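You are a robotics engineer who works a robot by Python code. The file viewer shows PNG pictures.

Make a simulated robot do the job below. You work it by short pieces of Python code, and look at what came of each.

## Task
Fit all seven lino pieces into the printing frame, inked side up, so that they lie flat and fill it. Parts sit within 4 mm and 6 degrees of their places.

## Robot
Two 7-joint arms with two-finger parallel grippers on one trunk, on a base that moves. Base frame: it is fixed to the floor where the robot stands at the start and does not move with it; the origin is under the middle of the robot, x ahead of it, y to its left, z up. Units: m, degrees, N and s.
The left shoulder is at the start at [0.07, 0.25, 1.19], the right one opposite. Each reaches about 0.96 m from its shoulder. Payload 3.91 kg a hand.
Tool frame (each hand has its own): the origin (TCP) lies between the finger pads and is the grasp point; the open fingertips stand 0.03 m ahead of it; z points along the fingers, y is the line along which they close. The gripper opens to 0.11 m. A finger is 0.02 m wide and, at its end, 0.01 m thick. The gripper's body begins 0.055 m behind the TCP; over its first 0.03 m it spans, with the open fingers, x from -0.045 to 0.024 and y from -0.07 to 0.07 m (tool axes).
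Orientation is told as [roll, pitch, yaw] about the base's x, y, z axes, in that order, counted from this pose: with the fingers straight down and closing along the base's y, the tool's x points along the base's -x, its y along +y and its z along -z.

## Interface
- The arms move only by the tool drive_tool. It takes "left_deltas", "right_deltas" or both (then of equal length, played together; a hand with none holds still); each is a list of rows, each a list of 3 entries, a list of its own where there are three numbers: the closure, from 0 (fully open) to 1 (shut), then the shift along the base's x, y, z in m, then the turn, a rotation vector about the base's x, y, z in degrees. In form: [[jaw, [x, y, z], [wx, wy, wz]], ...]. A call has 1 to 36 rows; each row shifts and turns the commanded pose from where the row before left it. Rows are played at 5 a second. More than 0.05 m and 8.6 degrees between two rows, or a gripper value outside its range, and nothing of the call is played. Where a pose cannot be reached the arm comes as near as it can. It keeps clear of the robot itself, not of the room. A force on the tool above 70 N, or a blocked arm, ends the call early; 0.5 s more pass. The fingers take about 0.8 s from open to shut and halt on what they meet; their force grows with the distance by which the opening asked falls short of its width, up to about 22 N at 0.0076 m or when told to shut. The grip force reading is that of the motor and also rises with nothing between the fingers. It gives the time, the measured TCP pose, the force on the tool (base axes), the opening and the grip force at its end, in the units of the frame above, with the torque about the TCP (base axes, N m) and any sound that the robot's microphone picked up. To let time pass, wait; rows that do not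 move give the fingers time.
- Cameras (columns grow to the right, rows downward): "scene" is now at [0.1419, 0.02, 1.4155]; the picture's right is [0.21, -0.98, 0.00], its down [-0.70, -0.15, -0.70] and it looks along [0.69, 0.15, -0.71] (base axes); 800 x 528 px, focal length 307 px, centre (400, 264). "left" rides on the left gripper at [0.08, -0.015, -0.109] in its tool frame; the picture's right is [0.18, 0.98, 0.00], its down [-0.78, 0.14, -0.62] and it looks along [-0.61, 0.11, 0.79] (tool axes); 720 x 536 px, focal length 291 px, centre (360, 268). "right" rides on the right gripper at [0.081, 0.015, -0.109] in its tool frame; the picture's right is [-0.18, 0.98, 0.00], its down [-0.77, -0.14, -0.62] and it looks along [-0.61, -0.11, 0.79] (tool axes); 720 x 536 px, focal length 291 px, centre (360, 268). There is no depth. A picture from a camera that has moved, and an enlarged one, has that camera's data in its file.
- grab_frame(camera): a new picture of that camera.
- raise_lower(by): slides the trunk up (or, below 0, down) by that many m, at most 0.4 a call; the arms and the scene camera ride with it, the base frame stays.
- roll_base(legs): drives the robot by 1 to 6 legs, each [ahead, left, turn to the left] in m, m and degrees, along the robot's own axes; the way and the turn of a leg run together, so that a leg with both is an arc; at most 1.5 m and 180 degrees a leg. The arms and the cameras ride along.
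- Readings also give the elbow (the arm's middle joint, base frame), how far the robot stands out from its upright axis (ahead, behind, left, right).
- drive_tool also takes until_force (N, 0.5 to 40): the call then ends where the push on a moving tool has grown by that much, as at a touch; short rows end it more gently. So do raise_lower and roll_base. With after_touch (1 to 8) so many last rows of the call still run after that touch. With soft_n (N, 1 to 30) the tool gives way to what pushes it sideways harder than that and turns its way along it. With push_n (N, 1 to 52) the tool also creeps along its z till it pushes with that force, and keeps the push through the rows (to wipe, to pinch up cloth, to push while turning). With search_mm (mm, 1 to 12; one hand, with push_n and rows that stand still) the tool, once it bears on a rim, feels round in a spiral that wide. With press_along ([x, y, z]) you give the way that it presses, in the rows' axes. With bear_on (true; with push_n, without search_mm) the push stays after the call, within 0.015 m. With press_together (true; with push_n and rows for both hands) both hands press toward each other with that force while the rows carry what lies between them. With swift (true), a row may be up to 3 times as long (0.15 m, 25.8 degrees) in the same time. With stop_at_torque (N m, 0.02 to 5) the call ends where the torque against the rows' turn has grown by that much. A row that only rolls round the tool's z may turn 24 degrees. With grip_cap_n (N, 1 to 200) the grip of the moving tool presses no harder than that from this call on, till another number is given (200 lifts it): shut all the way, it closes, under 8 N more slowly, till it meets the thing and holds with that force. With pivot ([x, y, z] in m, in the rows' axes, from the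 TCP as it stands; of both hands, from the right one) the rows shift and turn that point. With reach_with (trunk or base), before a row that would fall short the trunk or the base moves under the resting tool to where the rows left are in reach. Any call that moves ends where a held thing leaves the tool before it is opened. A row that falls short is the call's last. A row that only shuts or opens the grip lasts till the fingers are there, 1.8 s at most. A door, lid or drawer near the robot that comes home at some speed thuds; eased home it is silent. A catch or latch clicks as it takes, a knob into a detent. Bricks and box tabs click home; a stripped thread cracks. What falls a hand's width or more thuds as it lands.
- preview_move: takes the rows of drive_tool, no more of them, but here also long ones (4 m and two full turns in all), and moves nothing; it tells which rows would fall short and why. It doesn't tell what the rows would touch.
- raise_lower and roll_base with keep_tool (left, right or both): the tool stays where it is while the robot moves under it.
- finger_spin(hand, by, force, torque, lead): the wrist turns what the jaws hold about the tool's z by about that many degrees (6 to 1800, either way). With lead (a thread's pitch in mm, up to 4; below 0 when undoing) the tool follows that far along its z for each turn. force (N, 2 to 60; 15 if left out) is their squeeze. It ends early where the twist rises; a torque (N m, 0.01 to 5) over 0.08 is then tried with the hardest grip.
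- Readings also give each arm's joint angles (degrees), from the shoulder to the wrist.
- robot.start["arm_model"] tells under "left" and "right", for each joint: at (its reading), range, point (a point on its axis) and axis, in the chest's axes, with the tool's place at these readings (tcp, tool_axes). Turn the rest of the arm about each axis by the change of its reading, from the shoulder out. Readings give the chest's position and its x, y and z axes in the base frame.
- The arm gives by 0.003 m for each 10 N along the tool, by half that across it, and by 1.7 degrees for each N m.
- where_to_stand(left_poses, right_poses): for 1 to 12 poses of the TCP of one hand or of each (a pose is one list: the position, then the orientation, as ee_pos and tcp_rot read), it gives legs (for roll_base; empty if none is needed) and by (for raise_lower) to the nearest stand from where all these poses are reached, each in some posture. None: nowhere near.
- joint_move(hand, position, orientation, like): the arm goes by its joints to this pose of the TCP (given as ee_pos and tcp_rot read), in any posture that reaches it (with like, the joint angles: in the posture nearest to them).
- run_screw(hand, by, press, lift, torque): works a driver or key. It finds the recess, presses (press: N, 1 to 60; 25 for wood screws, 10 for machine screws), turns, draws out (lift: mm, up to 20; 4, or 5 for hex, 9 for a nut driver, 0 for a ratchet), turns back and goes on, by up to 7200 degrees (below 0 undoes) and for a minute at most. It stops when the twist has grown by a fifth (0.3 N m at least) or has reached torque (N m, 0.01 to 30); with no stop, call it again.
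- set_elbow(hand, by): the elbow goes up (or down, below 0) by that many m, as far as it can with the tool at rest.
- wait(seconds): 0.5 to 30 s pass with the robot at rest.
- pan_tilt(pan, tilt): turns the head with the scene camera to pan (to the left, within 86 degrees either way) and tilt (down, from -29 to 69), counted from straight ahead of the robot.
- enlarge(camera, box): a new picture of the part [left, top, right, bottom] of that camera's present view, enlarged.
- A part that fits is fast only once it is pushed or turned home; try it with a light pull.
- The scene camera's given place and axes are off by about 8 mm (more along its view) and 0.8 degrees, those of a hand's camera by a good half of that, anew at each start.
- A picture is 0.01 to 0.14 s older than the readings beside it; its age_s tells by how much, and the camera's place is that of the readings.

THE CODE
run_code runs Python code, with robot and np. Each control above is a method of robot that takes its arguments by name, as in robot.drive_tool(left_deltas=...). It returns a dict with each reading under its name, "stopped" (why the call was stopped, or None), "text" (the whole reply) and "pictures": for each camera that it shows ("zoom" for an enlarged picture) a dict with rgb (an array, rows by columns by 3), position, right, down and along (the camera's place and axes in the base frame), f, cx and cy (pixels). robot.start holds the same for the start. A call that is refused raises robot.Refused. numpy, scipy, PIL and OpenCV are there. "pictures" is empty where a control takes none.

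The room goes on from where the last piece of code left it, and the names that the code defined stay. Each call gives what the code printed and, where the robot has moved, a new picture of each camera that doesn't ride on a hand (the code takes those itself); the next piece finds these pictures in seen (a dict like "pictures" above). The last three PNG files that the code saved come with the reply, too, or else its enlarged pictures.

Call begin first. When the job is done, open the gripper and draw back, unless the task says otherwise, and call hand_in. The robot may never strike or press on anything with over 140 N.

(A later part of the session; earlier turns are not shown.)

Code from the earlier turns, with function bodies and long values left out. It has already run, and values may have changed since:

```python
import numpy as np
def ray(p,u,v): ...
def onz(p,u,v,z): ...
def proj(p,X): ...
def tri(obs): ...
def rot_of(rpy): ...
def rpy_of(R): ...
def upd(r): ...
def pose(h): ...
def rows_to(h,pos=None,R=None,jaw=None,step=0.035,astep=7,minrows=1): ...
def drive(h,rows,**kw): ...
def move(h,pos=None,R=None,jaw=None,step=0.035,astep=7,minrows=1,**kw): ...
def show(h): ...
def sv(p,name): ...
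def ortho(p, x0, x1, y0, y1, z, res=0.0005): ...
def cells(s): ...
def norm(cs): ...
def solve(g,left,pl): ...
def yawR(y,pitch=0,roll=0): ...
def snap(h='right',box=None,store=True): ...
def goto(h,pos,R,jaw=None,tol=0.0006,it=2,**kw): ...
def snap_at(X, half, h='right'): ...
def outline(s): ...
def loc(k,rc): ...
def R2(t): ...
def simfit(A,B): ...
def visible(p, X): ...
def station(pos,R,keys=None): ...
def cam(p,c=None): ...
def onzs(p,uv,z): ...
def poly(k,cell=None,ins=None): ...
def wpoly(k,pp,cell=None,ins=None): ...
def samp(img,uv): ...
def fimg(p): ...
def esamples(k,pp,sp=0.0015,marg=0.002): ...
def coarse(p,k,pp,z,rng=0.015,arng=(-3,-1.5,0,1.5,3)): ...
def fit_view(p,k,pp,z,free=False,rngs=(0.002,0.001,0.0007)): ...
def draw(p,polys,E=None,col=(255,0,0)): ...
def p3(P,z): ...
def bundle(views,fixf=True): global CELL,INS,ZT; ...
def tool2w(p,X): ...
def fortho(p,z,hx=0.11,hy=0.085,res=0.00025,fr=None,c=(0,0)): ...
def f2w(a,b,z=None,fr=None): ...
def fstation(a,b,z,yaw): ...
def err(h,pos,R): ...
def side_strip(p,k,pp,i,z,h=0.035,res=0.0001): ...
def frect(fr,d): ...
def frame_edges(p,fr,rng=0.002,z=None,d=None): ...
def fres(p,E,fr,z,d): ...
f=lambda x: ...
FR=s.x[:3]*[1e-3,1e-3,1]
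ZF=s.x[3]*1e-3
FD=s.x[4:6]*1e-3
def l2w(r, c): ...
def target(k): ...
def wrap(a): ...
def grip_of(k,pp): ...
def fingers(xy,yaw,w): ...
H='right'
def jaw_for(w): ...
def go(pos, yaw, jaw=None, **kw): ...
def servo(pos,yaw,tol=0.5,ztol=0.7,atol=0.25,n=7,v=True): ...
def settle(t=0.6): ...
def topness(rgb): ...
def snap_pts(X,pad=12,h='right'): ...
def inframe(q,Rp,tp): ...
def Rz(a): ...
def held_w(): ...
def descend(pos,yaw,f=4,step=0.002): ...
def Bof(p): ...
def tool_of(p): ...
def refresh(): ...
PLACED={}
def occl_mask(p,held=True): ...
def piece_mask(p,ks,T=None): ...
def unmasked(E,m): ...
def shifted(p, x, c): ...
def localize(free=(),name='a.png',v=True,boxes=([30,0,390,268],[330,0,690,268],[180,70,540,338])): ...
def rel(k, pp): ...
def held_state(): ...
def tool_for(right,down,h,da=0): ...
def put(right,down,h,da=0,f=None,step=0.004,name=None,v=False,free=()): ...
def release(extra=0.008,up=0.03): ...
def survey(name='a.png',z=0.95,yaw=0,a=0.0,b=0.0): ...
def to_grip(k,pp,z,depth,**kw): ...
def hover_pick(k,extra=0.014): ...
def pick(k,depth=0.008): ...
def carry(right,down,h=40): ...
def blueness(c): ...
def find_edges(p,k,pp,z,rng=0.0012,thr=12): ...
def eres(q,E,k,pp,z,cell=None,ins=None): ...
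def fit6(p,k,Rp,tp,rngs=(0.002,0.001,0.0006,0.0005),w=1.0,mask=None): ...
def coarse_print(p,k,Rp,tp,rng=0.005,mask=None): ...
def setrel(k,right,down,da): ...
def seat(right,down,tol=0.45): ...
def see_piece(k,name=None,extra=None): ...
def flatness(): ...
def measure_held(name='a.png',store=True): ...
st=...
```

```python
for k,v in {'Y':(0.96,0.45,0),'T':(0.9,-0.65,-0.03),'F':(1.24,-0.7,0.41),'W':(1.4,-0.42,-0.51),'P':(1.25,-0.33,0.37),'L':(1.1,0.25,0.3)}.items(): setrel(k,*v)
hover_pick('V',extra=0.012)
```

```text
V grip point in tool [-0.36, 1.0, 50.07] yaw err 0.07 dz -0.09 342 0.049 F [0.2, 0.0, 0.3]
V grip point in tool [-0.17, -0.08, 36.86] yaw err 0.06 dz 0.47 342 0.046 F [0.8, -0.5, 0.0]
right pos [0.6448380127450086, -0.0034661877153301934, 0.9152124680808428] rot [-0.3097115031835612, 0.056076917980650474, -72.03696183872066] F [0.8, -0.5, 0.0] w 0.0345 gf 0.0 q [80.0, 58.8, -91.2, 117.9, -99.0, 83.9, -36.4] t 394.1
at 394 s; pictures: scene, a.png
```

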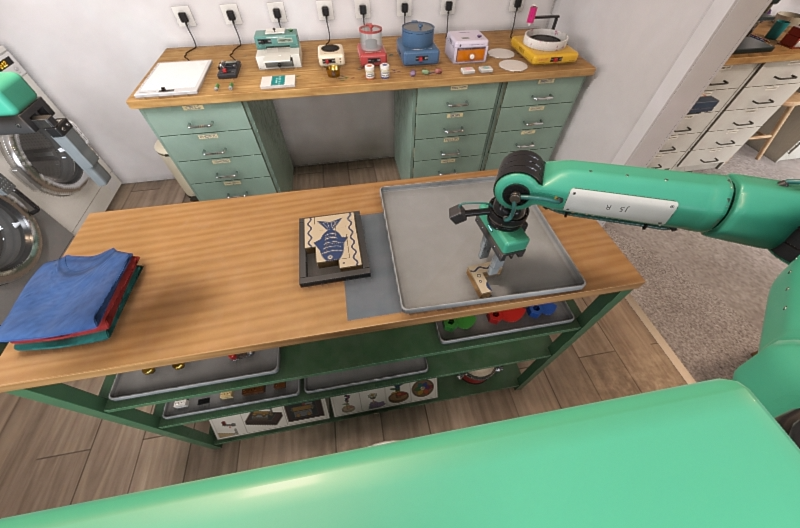

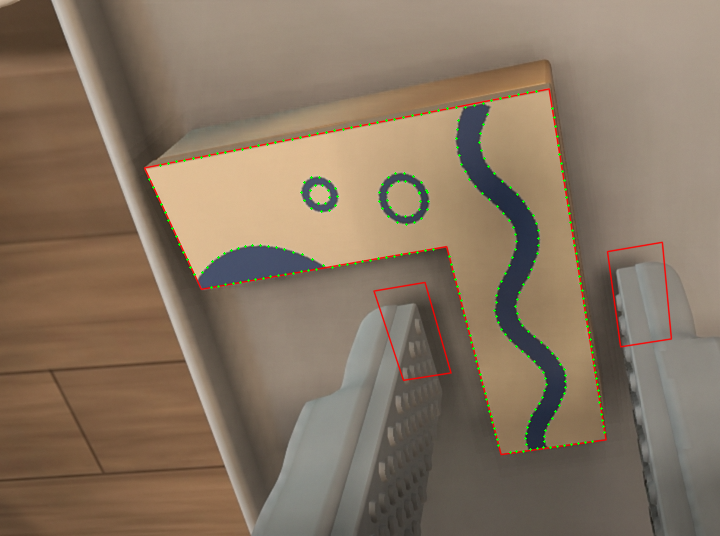

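```python
if pick('V'):
    carry(-1.2,-2.7)
    put(-1.2,-2.7,28,name='a.png',v=True)
```

```text
V grip point in tool [-0.17, -0.09, 36.87] yaw err 0.06 dz 0.46 342 0.046 F [0.8, -0.5, 0.0]
V grip point in tool [-0.08, -0.26, 25.74] yaw err 0.06 dz 0.67 342 0.049 F [-0.2, 0.0, -1.2]
V grip point in tool [0.51, 0.01, 23.99] yaw err 0.05 dz 0.77 342 0.048 F [0.2, -0.5, -0.2]
width 0.0225 grip 21.7 [0.2, -1.0, 1.9]
held fit: d [-0.02  0.45 -0.48] turn [-0.15 -0.1  -0.3 ] n 281 0.046 | in tool [ 14.12 -13.77  24.41] [1.000e-02 3.000e-02 8.976e+01]
loc [ 1.12  0.16 -1.42  0.02] frame pts [70  0 75  0] pieces {'Y': (0, [0.0, 0.0, 0.0]), 'T': (23, [-0.28, 0.09, -0.09]), 'F': (12, [-0.03, 0.06, 0.01]), 'W': (48, [0.02, 0.11, -0.09]), 'P': (169, [-0.02, 0.05, 0.19]), 'L': (441, [-0.0, 0.07, 0.05])} med 0.073
held V off(right,down,deg) [-1.53  0.58  0.1 ] bottom above floor 37.6 tilt [-0.49  0.08] F [0.4, -0.2, -0.7]
held fit: d [-0.03 -0.   -0.  ] turn [0.1  0.05 0.03] n 265 0.062 | in tool [ 14.15 -13.77  24.41] [ 3.000e-02 -8.000e-02  8.978e+01]
held V off(right,down,deg) [-1.58  0.57  0.13] bottom above floor 37.6 tilt [-0.46 -0.04] F [0.4, -0.2, -0.7]
loc [-0.15  0.87 -1.74  0.08] frame pts [62  0 58  0] pieces {'Y': (0, [-0.0, -0.0, 0.0]), 'T': (34, [-0.17, 0.08, -0.02]), 'F': (17, [-0.07, -0.01, 0.01]), 'W': (59, [0.09, 0.08, -0.11]), 'P': (222, [0.08, 0.15, 0.05]), 'L': (427, [-0.05, 0.15, -0.05])} med 0.081
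held V off(right,down,deg) [-0.29 -2.81  0.03] bottom above floor 28.0 tilt [ 0.05 -0.06] F [0.3, 0.5, 0.0]
at 411 s; pictures: scene, b.png, a.png
```

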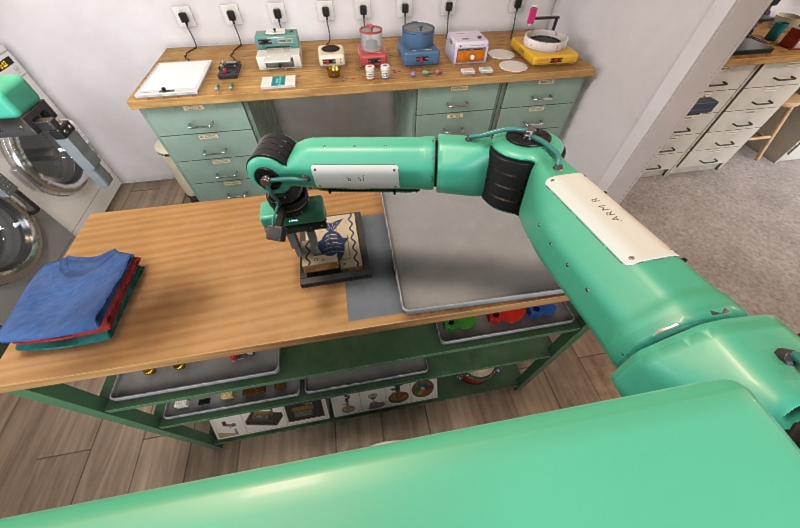

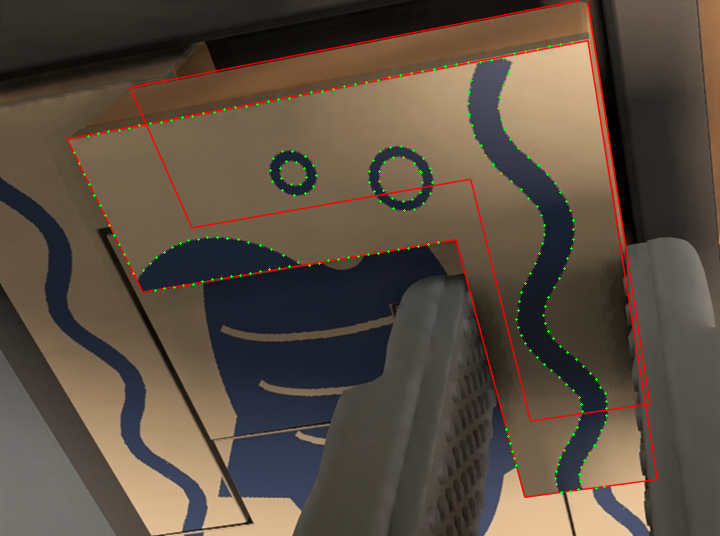

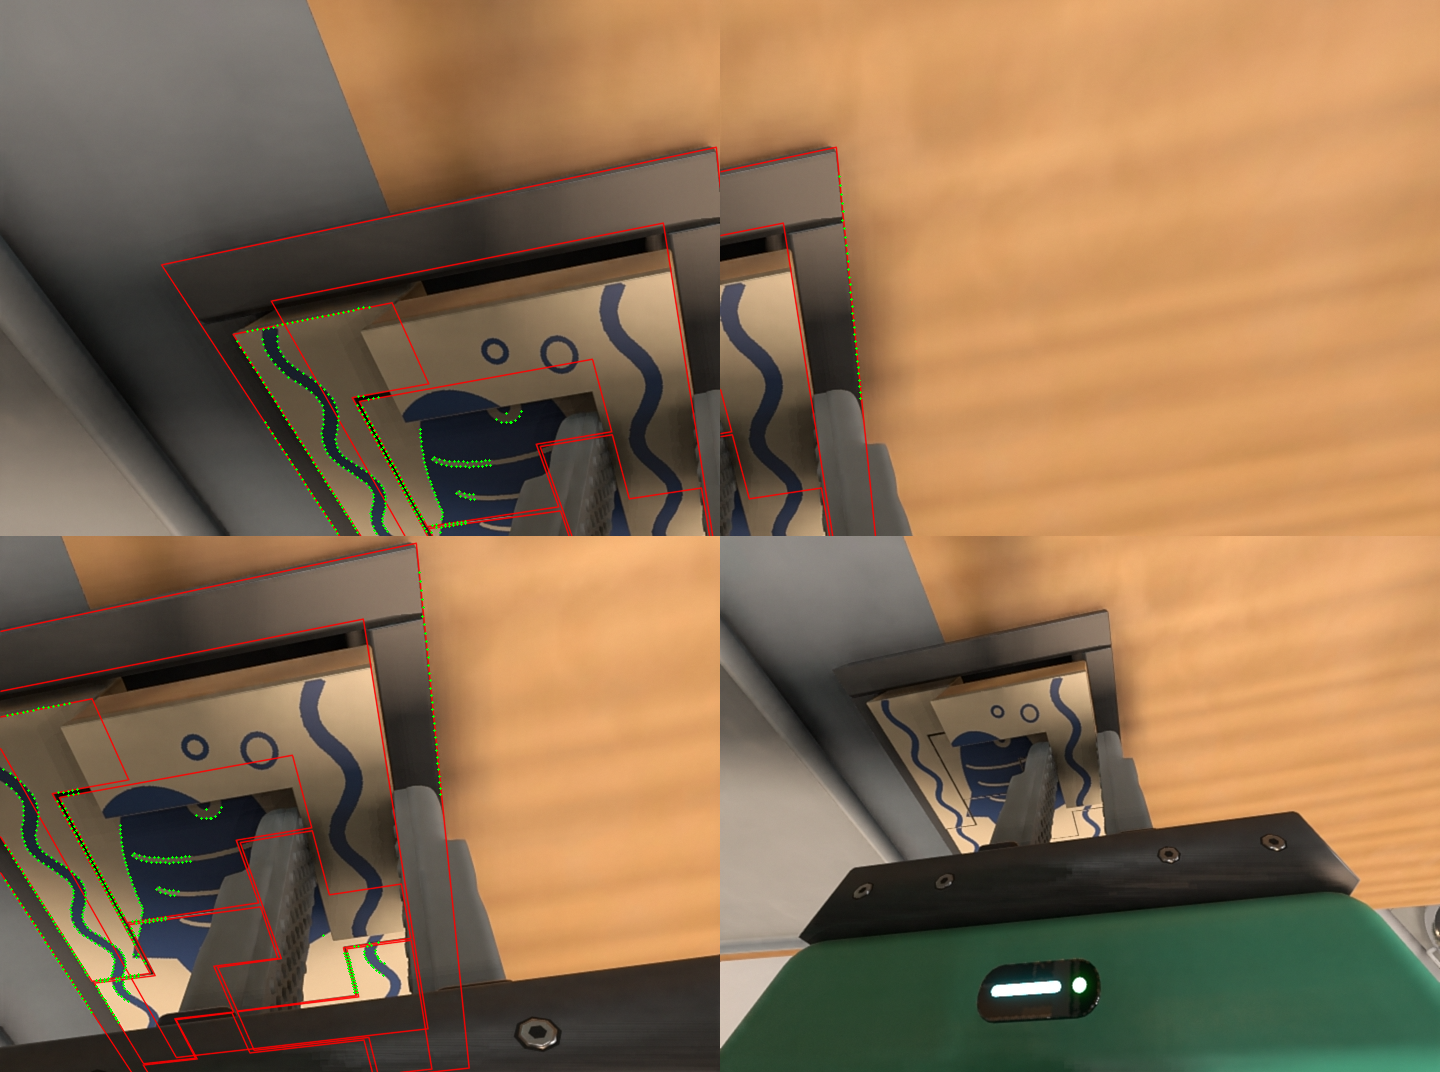

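```python
st=put(-1.0,-2.6,16.5,f=3,step=0.002)
if not st: st=put(0.5,-0.6,15,f=3,step=0.001)
if not st: st=put(0.6,-0.4,13,f=3,step=0.001)
if not st: st=put(0.6,-0.3,9.5,f=3,step=0.001)
if not st: st=put(0.6,-0.3,7.0,f=3,step=0.001,name='a.png',v=True)
measure_held('b.png',store=False)
```

```text
held V off(right,down,deg) [-2.12 -2.21  0.05] bottom above floor 16.4 tilt [ 0.   -0.19] F [0.4, 0.0, -0.4]
held V off(right,down,deg) [ 1.04 -0.87 -0.43] bottom above floor 15.1 tilt [0.28 0.37] F [0.0, -0.7, -0.3]
held V off(right,down,deg) [0.56 0.16 0.13] bottom above floor 12.7 tilt [ 0.26 -0.17] F [-0.5, -0.6, -1.0]
held V off(right,down,deg) [ 0.45 -0.24  0.07] bottom above floor 9.5 tilt [-0.24  0.09] F [0.2, -0.1, -1.1]
loc [ 2.13  0.83 -1.38  0.06] frame pts [56  0 36  0] pieces {'Y': (0, [-0.0, -0.0, 0.0]), 'T': (8, [-0.08, 0.03, -0.01]), 'F': (31, [-0.32, -0.08, 0.08]), 'W': (29, [-0.04, 0.05, -0.08]), 'P': (260, [0.02, 0.03, -0.08]), 'L': (396, [-0.05, 0.11, 0.01])} med 0.08
held V off(right,down,deg) [ 1.03 -0.33  0.15] bottom above floor 7.0 tilt [-0.25  0.07] F [-0.7, 0.2, 0.2]
held fit: d [-0.06  0.    0.15] turn [ 0.05  0.03 -0.03] n 272 0.063 | in tool [ 14.21 -13.75  24.26] [ 6.000e-02 -1.400e-01  8.975e+01]
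at 419 s; pictures: scene, a.png, b.png
```

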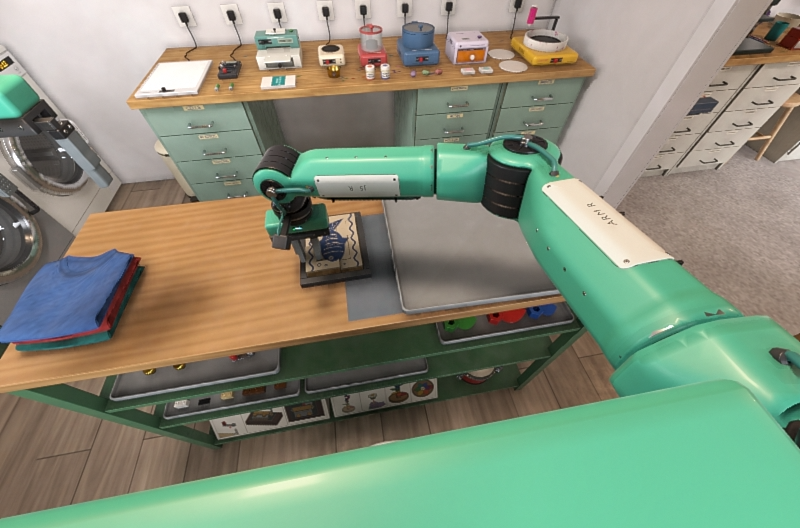

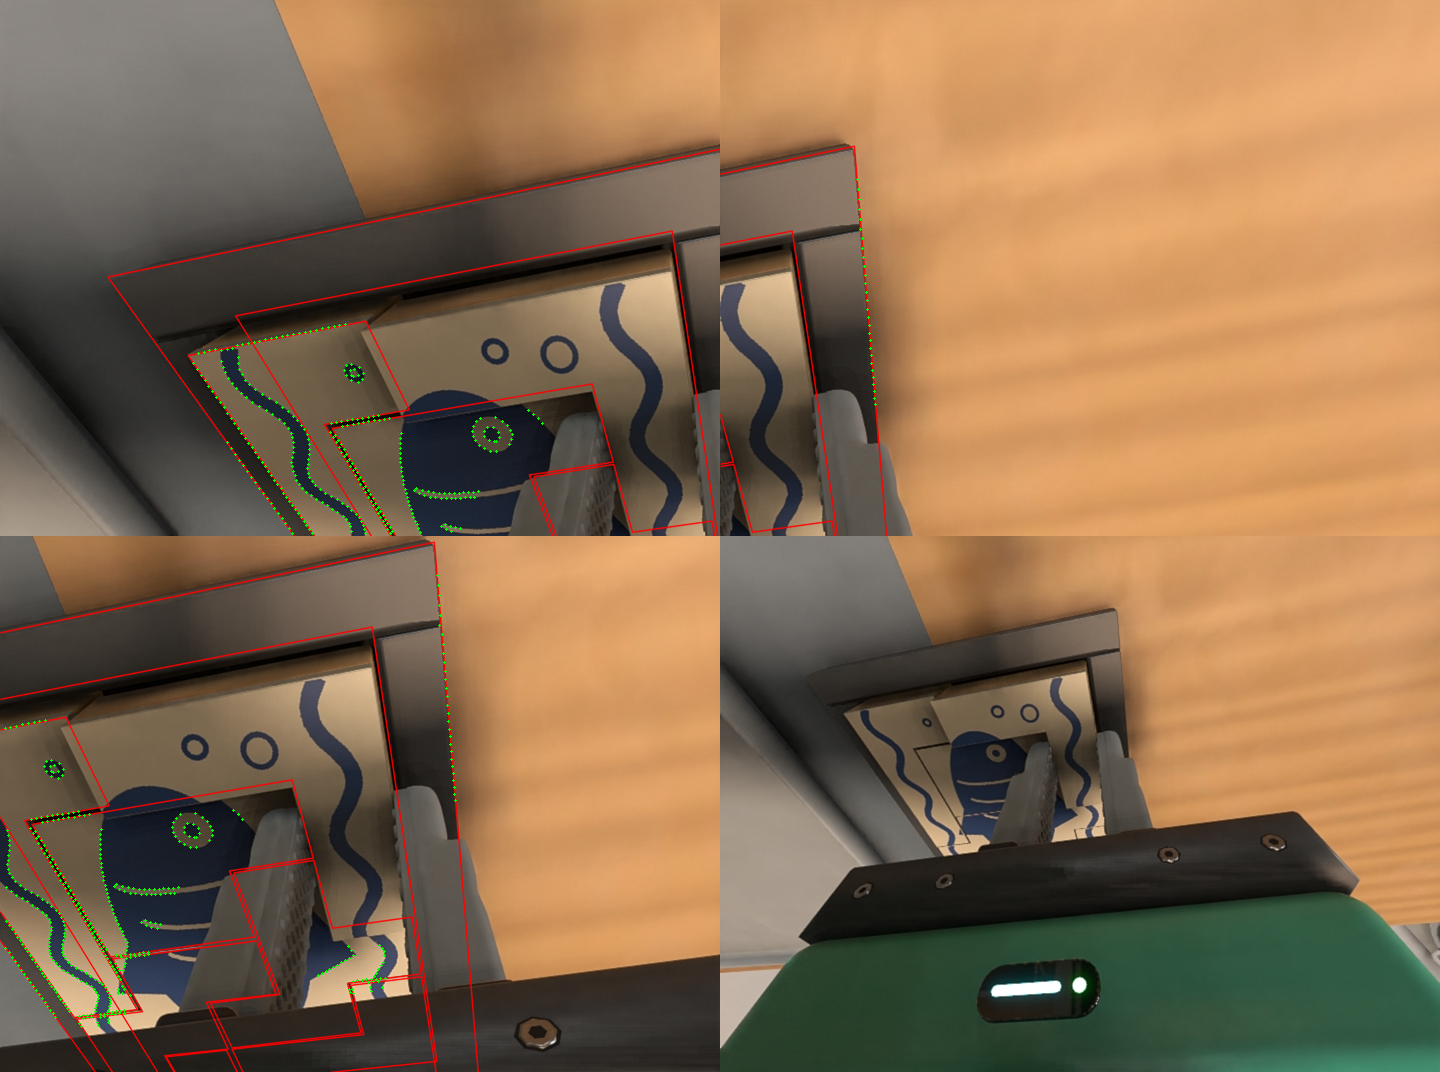

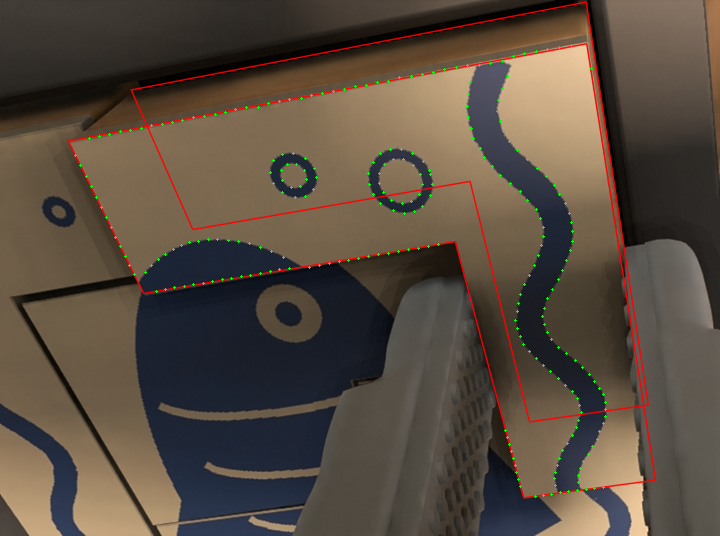

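```python
release(extra=0.006)
survey(a=0.0,yaw=-90,name=None,z=0.96,b=-0.02)
flatness()
p=snap_pts(p3(frect(FR,FD)[0],ZF),pad=8);sv(p,'a.png')
z=snap('scene',[285,200,390,295],store=False);sv(z,'b.png')
```

```text
open 0.029 [-0.2, 0.6, 0.1] []
Y [ 0.9   0.45 -0.15]
T [ 0.88 -0.56 -0.07]
F [ 1.38 -0.41  0.27]
W [ 1.36 -0.34 -0.46]
P [1.22 0.02 0.19]
L [1.07 0.43 0.37]
V [1.32 0.26 0.3 ]
Y dz -0.85 tilt [ 0.28 -1.16] 194 0.052
T dz 0.58 tilt [0.39 1.23] 325 0.042
F dz 0.08 tilt [-0.8   1.04] 269 0.051
W dz -1.15 tilt [-0.57 -0.22] 306 0.068
P dz -0.07 tilt [-1.03 -0.55] 293 0.065
L dz 0.58 tilt [-0.79  0.12] 287 0.063
V dz 1.63 tilt [ 0.08 -0.63] 340 0.07
at 428 s; pictures: scene, a.png, b.png
```

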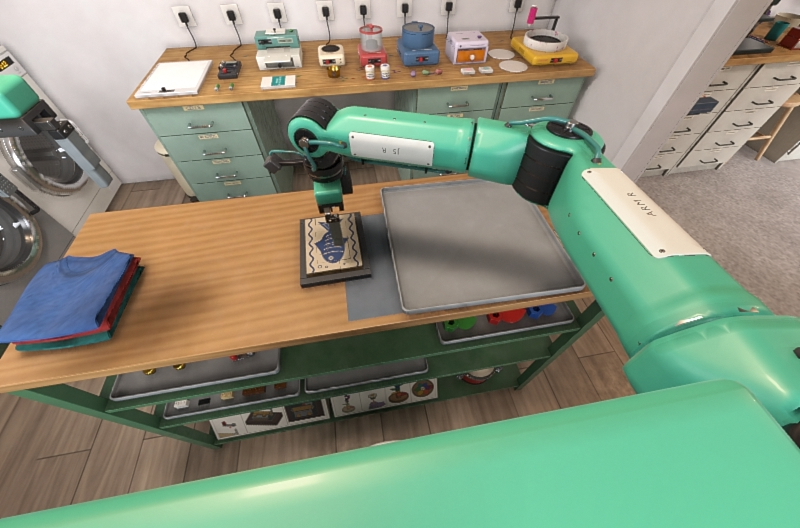

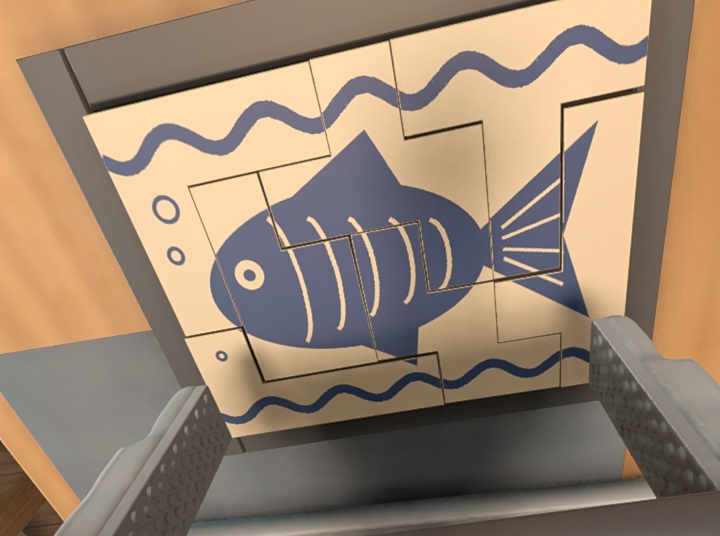

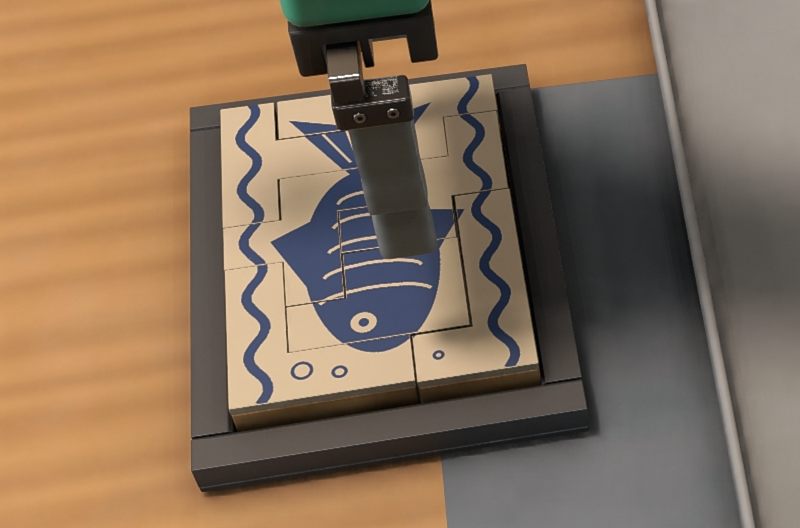

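```python
go(f2w(-0.02,-0.10,0.95),FR[2]-90,jaw=0);go(f2w(-0.03,0.16,0.95),FR[2]-90,jaw=0);settle()
p=snap('right',[230,210,480,320],store=False)
go(f2w(-0.03,0.13,0.94),FR[2]-90,jaw=0);settle()
p=snap_pts(p3(frect(FR,FD)[0],ZF),pad=4);sv(p,'a.png')
move(H,f2w(-0.03,0.10,1.06));go([0.58,0.0,1.13],12);settle();show(H)
z=snap('scene',[285,200,390,295],store=False);z2=snap('scene',[298,255,374,292],store=False)
sv(np.hstack([z['rgb'],z2['rgb']]),'b.png')
```

```text
right pos [0.5808, 0.0009, 1.1331] rot [-0.2, -0.2, 12.2] F [0.6, -0.2, 0.5] w 0.1097 gf 0.0 q [96.1, 58.9, -72.6, 126.0, -74.2, 106.2, -110.6] t 438.1
at 438 s; pictures: scene, a.png, b.png
```

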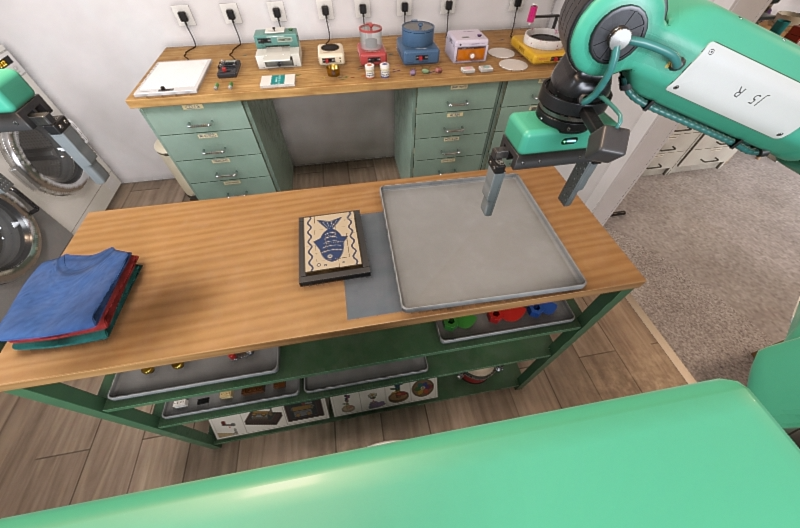

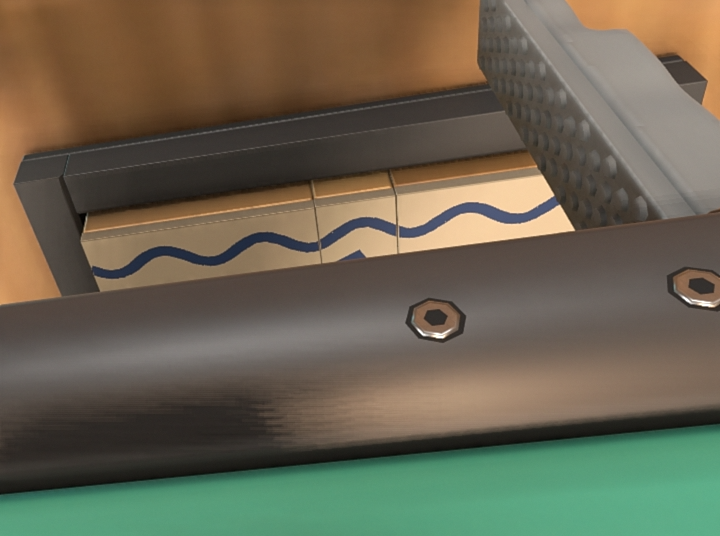

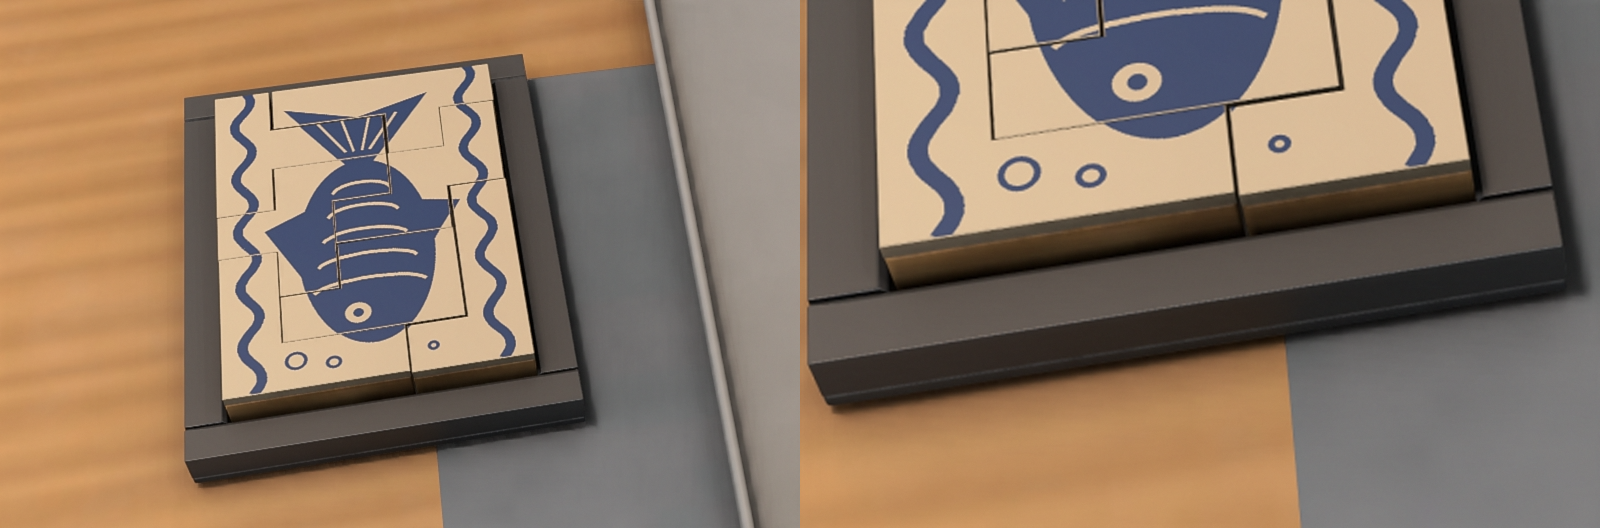

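Request:
hand_in()

```text
Handed in.
```

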